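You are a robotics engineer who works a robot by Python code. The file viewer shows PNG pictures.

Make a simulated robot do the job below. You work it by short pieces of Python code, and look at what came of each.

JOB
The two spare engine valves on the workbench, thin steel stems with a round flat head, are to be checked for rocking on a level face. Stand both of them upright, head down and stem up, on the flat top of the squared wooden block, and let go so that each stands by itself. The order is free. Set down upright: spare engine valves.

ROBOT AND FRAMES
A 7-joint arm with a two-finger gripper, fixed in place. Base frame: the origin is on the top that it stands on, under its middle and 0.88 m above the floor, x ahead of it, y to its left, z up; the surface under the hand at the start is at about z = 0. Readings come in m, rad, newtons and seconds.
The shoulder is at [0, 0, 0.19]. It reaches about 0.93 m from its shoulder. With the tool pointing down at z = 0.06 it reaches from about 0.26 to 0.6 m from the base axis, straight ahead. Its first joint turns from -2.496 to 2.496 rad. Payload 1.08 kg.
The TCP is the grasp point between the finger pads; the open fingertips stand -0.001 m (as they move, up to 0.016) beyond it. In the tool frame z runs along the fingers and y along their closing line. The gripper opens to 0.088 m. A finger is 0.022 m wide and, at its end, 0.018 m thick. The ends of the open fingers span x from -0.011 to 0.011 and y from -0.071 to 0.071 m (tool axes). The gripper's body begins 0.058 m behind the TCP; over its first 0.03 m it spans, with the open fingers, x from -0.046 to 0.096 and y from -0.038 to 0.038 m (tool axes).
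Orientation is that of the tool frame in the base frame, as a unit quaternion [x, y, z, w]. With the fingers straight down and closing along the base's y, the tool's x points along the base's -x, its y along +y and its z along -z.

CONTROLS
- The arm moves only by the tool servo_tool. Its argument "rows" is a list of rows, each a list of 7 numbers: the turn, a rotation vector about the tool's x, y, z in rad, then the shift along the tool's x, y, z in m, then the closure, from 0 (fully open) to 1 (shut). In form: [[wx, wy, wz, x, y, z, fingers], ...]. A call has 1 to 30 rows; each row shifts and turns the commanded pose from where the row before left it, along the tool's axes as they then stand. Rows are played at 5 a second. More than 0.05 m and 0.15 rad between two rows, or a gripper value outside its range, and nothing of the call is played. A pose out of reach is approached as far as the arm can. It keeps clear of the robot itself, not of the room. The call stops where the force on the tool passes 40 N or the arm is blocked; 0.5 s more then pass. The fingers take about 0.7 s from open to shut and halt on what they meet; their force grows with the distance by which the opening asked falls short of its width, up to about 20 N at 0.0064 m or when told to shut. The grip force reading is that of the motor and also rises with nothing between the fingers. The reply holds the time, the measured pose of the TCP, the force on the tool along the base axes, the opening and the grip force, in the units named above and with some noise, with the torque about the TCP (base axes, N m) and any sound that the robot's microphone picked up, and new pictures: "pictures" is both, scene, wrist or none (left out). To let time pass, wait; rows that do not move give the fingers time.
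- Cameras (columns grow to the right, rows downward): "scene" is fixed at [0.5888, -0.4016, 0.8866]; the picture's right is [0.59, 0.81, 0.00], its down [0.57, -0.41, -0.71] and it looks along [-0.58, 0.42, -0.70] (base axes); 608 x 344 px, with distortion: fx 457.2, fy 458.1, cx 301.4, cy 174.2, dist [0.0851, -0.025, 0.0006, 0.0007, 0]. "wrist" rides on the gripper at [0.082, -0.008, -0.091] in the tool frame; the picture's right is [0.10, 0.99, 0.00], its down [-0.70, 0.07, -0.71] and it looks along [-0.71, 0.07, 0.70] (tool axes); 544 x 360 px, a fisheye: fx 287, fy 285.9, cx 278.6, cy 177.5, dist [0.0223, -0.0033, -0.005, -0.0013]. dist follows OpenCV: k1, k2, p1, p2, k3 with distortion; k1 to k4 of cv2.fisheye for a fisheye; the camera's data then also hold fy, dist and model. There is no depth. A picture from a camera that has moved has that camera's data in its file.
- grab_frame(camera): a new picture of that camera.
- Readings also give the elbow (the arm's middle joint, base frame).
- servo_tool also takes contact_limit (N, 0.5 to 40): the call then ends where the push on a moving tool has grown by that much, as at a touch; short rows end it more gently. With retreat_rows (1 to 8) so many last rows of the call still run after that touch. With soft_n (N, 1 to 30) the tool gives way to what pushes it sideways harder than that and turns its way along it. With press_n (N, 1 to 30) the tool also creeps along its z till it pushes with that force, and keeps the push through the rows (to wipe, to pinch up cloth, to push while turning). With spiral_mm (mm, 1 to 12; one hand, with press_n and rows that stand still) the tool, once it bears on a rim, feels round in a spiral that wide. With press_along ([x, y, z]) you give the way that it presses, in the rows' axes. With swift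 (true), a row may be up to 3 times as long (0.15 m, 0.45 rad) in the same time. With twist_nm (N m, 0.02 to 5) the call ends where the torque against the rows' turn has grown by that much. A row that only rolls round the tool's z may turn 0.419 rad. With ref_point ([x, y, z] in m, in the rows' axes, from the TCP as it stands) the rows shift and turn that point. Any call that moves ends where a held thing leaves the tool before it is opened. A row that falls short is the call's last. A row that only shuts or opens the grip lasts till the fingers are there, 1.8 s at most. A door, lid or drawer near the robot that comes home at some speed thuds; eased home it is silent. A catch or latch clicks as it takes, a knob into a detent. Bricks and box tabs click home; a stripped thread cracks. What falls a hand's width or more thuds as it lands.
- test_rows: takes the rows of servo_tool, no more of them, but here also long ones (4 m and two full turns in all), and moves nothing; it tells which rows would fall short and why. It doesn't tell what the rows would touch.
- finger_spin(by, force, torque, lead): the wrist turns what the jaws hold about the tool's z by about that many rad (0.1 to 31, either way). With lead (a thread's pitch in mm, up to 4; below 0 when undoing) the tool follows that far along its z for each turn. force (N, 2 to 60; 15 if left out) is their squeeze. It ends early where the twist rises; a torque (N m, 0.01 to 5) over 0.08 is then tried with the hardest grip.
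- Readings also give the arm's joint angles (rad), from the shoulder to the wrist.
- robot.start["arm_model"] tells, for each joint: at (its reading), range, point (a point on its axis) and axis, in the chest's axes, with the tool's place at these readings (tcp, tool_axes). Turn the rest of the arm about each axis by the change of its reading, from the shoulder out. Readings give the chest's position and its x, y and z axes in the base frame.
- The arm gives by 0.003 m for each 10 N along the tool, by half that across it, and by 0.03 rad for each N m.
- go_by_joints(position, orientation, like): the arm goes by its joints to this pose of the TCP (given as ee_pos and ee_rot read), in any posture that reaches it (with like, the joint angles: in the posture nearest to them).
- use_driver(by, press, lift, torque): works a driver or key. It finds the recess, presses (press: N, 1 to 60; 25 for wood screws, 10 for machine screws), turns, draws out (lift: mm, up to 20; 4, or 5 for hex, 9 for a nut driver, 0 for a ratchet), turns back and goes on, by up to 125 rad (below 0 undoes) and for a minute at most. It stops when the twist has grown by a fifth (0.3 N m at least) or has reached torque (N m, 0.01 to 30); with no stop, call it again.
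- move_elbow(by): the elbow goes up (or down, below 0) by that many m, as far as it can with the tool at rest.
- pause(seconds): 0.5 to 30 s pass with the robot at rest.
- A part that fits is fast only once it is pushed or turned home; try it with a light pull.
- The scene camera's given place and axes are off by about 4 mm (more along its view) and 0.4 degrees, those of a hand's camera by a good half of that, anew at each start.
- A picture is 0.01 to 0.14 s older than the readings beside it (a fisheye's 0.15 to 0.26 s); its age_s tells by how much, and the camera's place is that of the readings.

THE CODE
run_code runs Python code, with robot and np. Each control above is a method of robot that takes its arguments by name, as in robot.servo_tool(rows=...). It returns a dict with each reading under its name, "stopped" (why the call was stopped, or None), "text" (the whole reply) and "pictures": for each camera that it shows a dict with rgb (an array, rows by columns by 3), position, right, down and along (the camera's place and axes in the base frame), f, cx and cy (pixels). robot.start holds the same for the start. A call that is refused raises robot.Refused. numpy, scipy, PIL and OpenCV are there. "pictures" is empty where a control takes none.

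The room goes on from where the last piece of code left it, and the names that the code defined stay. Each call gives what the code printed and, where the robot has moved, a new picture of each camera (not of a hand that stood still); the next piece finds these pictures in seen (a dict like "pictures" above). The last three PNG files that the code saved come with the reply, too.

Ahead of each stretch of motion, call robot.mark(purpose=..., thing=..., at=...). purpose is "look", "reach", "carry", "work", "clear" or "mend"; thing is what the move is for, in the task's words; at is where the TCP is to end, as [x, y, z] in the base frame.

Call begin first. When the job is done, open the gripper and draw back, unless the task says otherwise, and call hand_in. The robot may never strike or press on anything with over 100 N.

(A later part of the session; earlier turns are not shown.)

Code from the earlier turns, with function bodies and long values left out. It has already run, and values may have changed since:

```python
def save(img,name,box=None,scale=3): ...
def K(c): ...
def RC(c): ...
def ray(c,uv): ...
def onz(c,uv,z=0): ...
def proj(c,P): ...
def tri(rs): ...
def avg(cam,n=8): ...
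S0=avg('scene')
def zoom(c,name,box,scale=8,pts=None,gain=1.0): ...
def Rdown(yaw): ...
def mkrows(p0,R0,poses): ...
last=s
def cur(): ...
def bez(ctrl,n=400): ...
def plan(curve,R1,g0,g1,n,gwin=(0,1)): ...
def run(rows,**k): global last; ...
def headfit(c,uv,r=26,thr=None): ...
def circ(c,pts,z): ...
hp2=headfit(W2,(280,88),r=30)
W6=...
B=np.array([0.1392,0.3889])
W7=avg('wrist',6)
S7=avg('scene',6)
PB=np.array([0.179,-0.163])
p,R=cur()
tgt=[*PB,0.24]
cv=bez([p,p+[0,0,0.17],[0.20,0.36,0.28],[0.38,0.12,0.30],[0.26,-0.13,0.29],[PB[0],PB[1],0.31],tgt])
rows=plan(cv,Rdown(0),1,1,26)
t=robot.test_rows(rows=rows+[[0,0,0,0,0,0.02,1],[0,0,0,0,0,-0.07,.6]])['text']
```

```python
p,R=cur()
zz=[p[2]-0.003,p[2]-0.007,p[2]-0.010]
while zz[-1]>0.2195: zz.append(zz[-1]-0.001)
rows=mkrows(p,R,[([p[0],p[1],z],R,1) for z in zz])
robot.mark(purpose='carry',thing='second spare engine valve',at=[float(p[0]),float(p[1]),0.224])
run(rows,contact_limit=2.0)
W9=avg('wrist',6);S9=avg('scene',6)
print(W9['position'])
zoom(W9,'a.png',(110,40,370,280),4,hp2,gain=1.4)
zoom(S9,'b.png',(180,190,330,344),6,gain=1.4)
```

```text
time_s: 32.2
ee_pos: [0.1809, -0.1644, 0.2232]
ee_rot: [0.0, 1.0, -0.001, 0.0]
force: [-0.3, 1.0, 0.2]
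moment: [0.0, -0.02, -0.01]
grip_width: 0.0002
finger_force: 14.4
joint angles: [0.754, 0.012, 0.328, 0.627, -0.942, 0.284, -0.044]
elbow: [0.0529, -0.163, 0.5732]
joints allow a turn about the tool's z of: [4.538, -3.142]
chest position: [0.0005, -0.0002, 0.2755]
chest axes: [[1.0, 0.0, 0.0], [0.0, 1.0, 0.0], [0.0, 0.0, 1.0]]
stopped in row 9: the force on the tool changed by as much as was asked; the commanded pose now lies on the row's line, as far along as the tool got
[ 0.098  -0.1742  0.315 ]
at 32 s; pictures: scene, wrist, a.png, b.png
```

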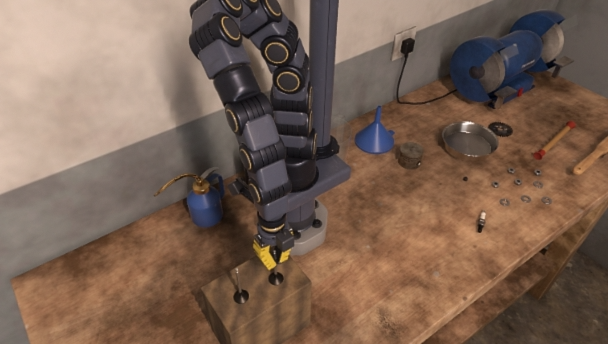

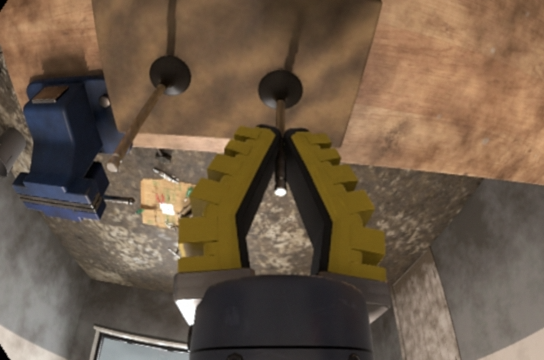

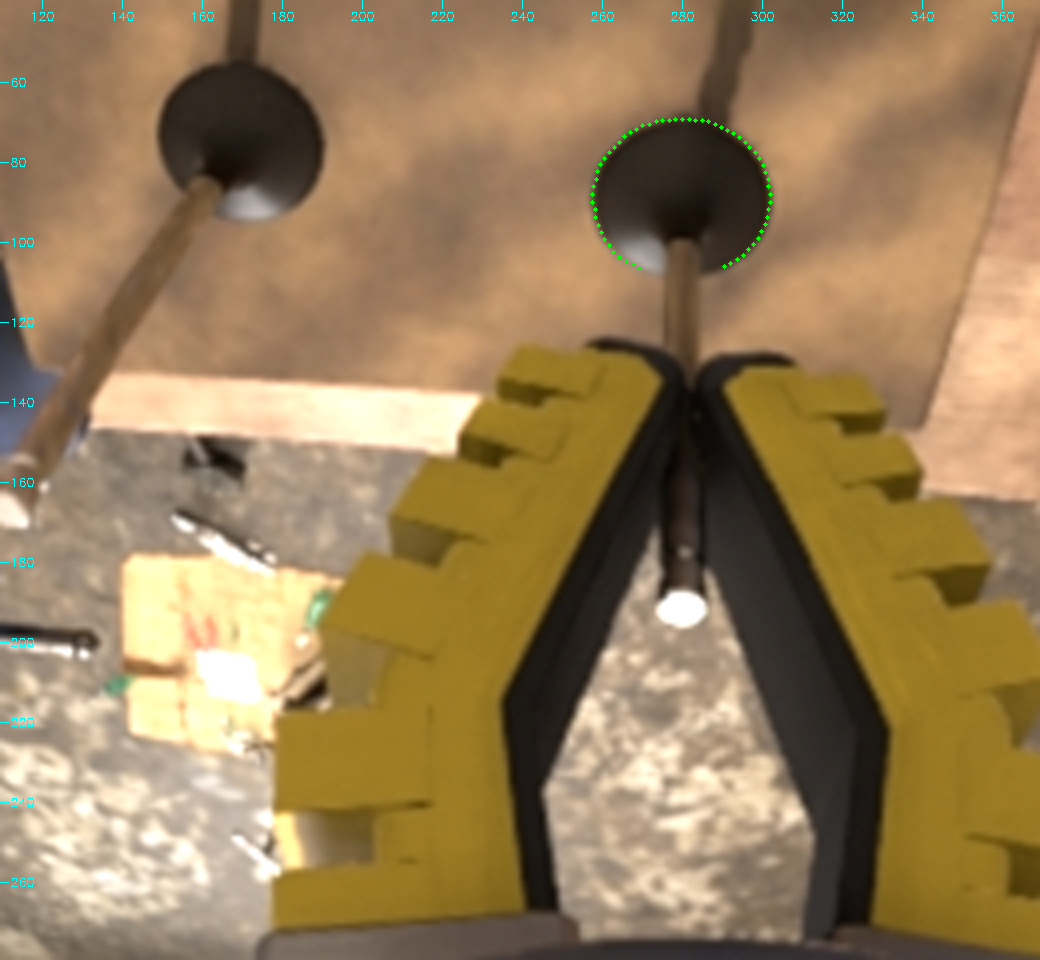

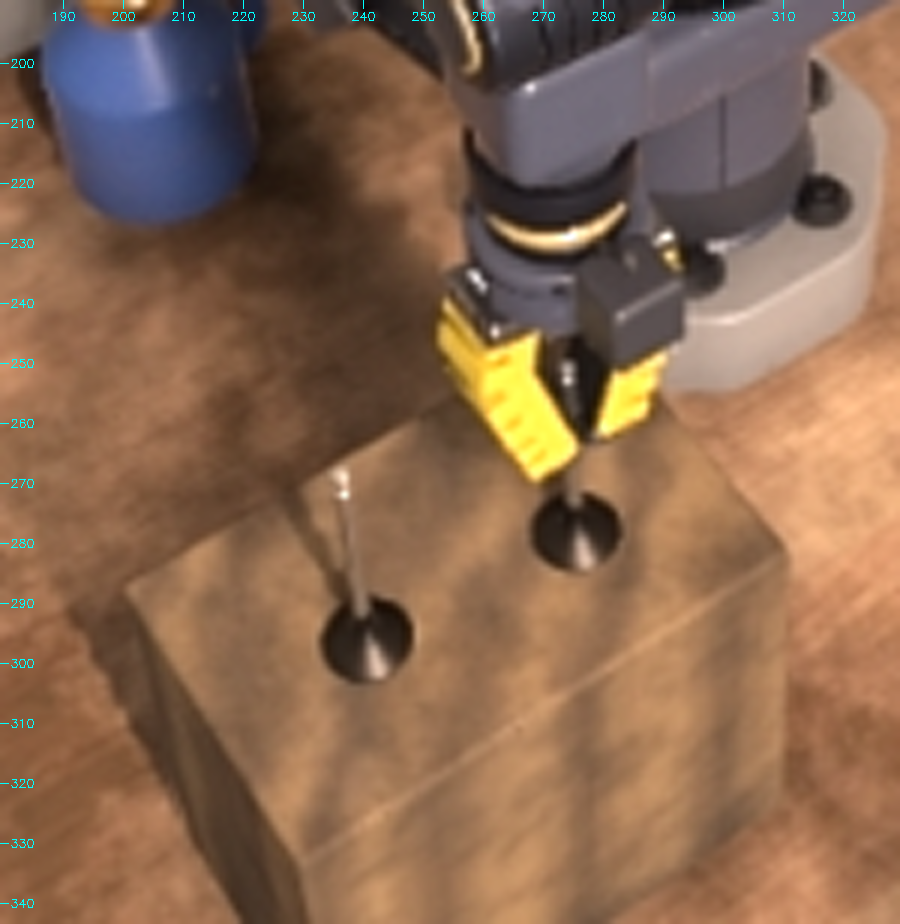

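```python
p,R=cur()
tgt=[p[0]+0.025,p[1]-0.005,0.35]
cv=bez([p,p+[0,0,0.05],p+[0,0,0.08],p+[0,0,0.10],tgt]);print(cv[::50])
rows=[[0,0,0,0,0,0,g] for g in (0.9,0.8,0.7,0.6,0.6)]+plan(cv,R,0.6,0.0,9,gwin=(0.55,1))
t=robot.test_rows(rows=rows)['text'];print(t)
if 'every row' in t:
    robot.mark(purpose='clear',thing='second spare engine valve',at=[float(x) for x in tgt])
    run(rows)
    W10=avg('wrist',6);S10=avg('scene',8)
    zoom(W10,'a.png',(130,0,370,170),4,gain=1.4)
    zoom(S10,'b.png',(180,190,330,344),6,gain=1.4)
    save(np.vstack([S0['rgb'],S10['rgb']]),'c.png',None,1.8)
```

```text
[[ 0.1809 -0.1644  0.2232]
 [ 0.1809 -0.1644  0.2465]
 [ 0.181  -0.1644  0.2664]
 [ 0.1814 -0.1645  0.2837]
 [ 0.1825 -0.1647  0.2988]
 [ 0.1848 -0.1652  0.3123]
 [ 0.1889 -0.166   0.3249]
 [ 0.1957 -0.1674  0.3373]]
len 0.13333038917727952 maxstep 0.018944509562419717
every row is in reach
time_s: 35.6
ee_pos: [0.2067, -0.1711, 0.3498]
ee_rot: [-0.002, 1.0, 0.001, 0.001]
force: [0.5, 0.5, 0.0]
moment: [-0.02, -0.04, 0.01]
grip_width: 0.0877
finger_force: 0.1
joint angles: [0.393, -0.059, 0.403, 0.483, -0.791, 0.497, -0.136]
elbow: [0.0235, -0.1459, 0.612]
joints allow a turn about the tool's z of: [4.363, -2.967]
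chest position: [0.0005, -0.0002, 0.2755]
chest axes: [[1.0, 0.0, 0.0], [0.0, 1.0, 0.0], [0.0, 0.0, 1.0]]
at 36 s; pictures: scene, wrist, a.png, b.png, c.png
```

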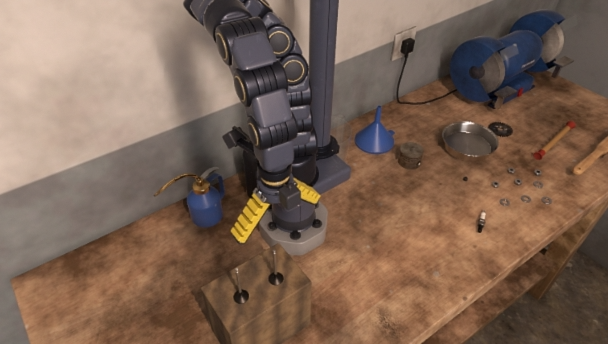

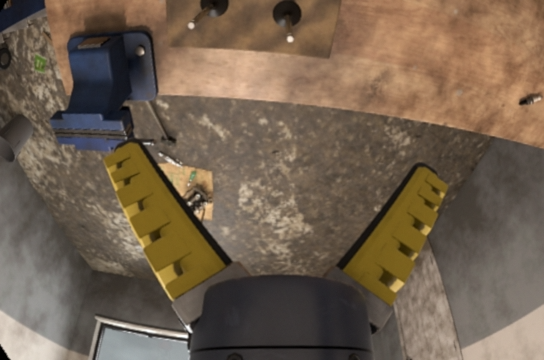

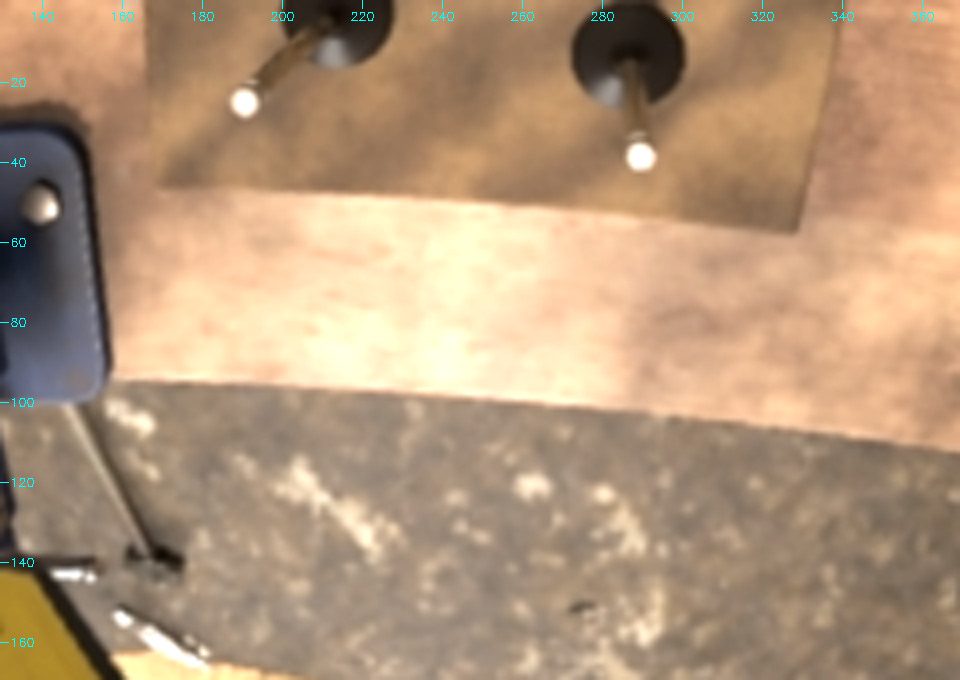

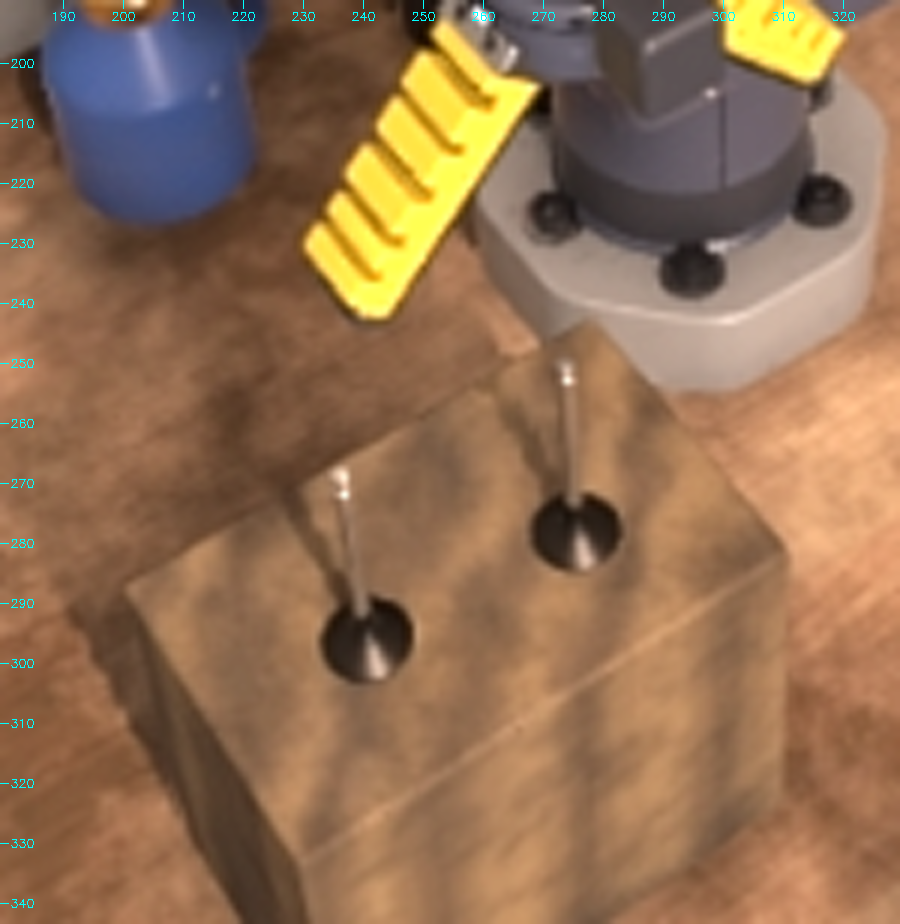

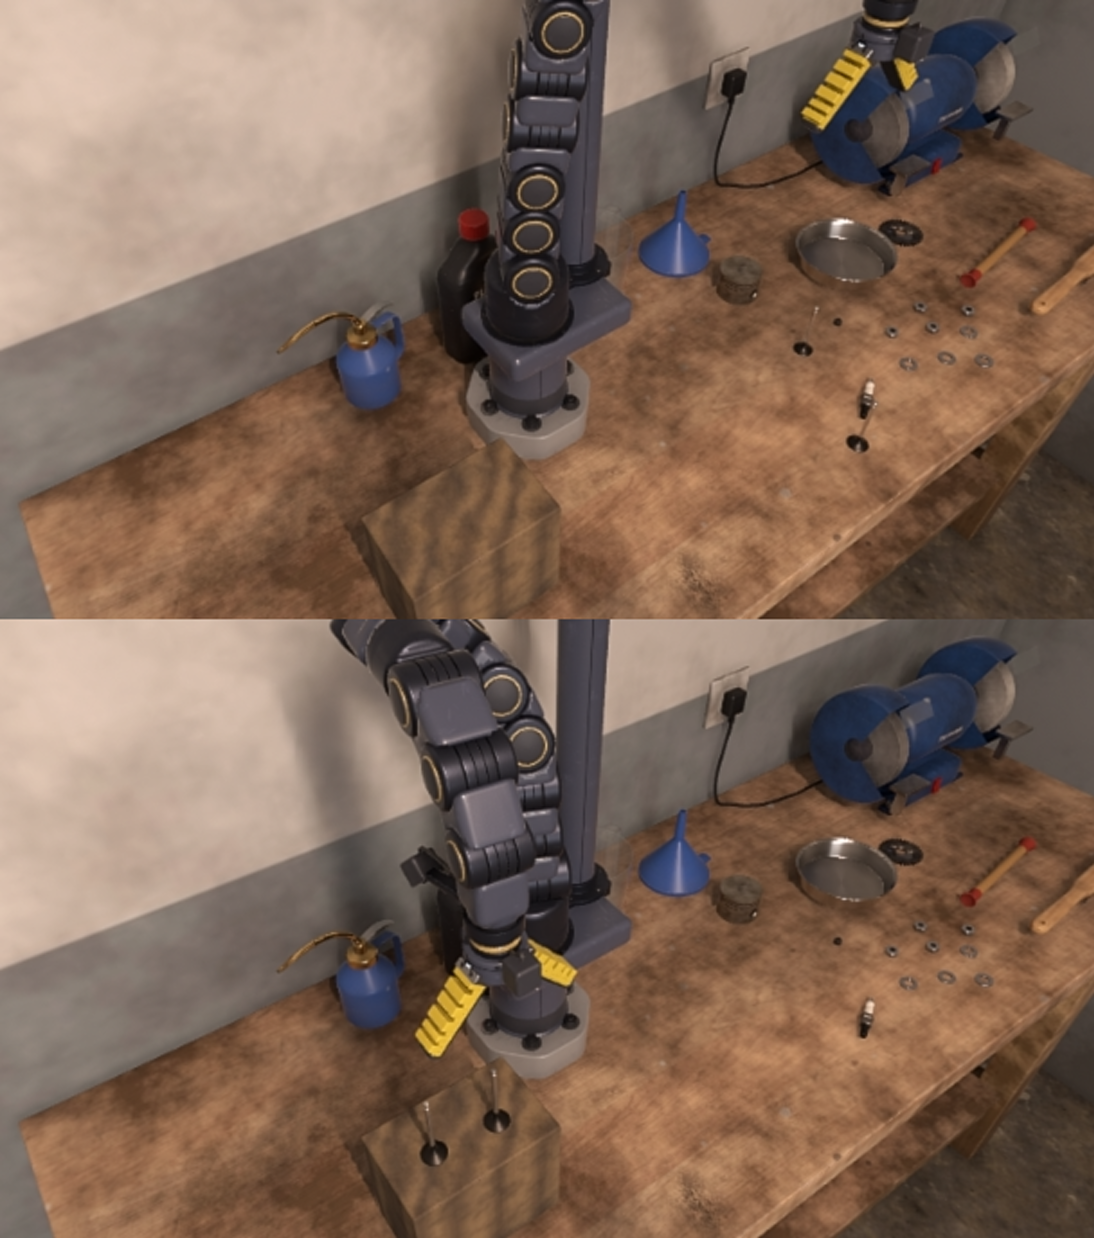

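Request:
hand_in()

```text
Handed in.
```

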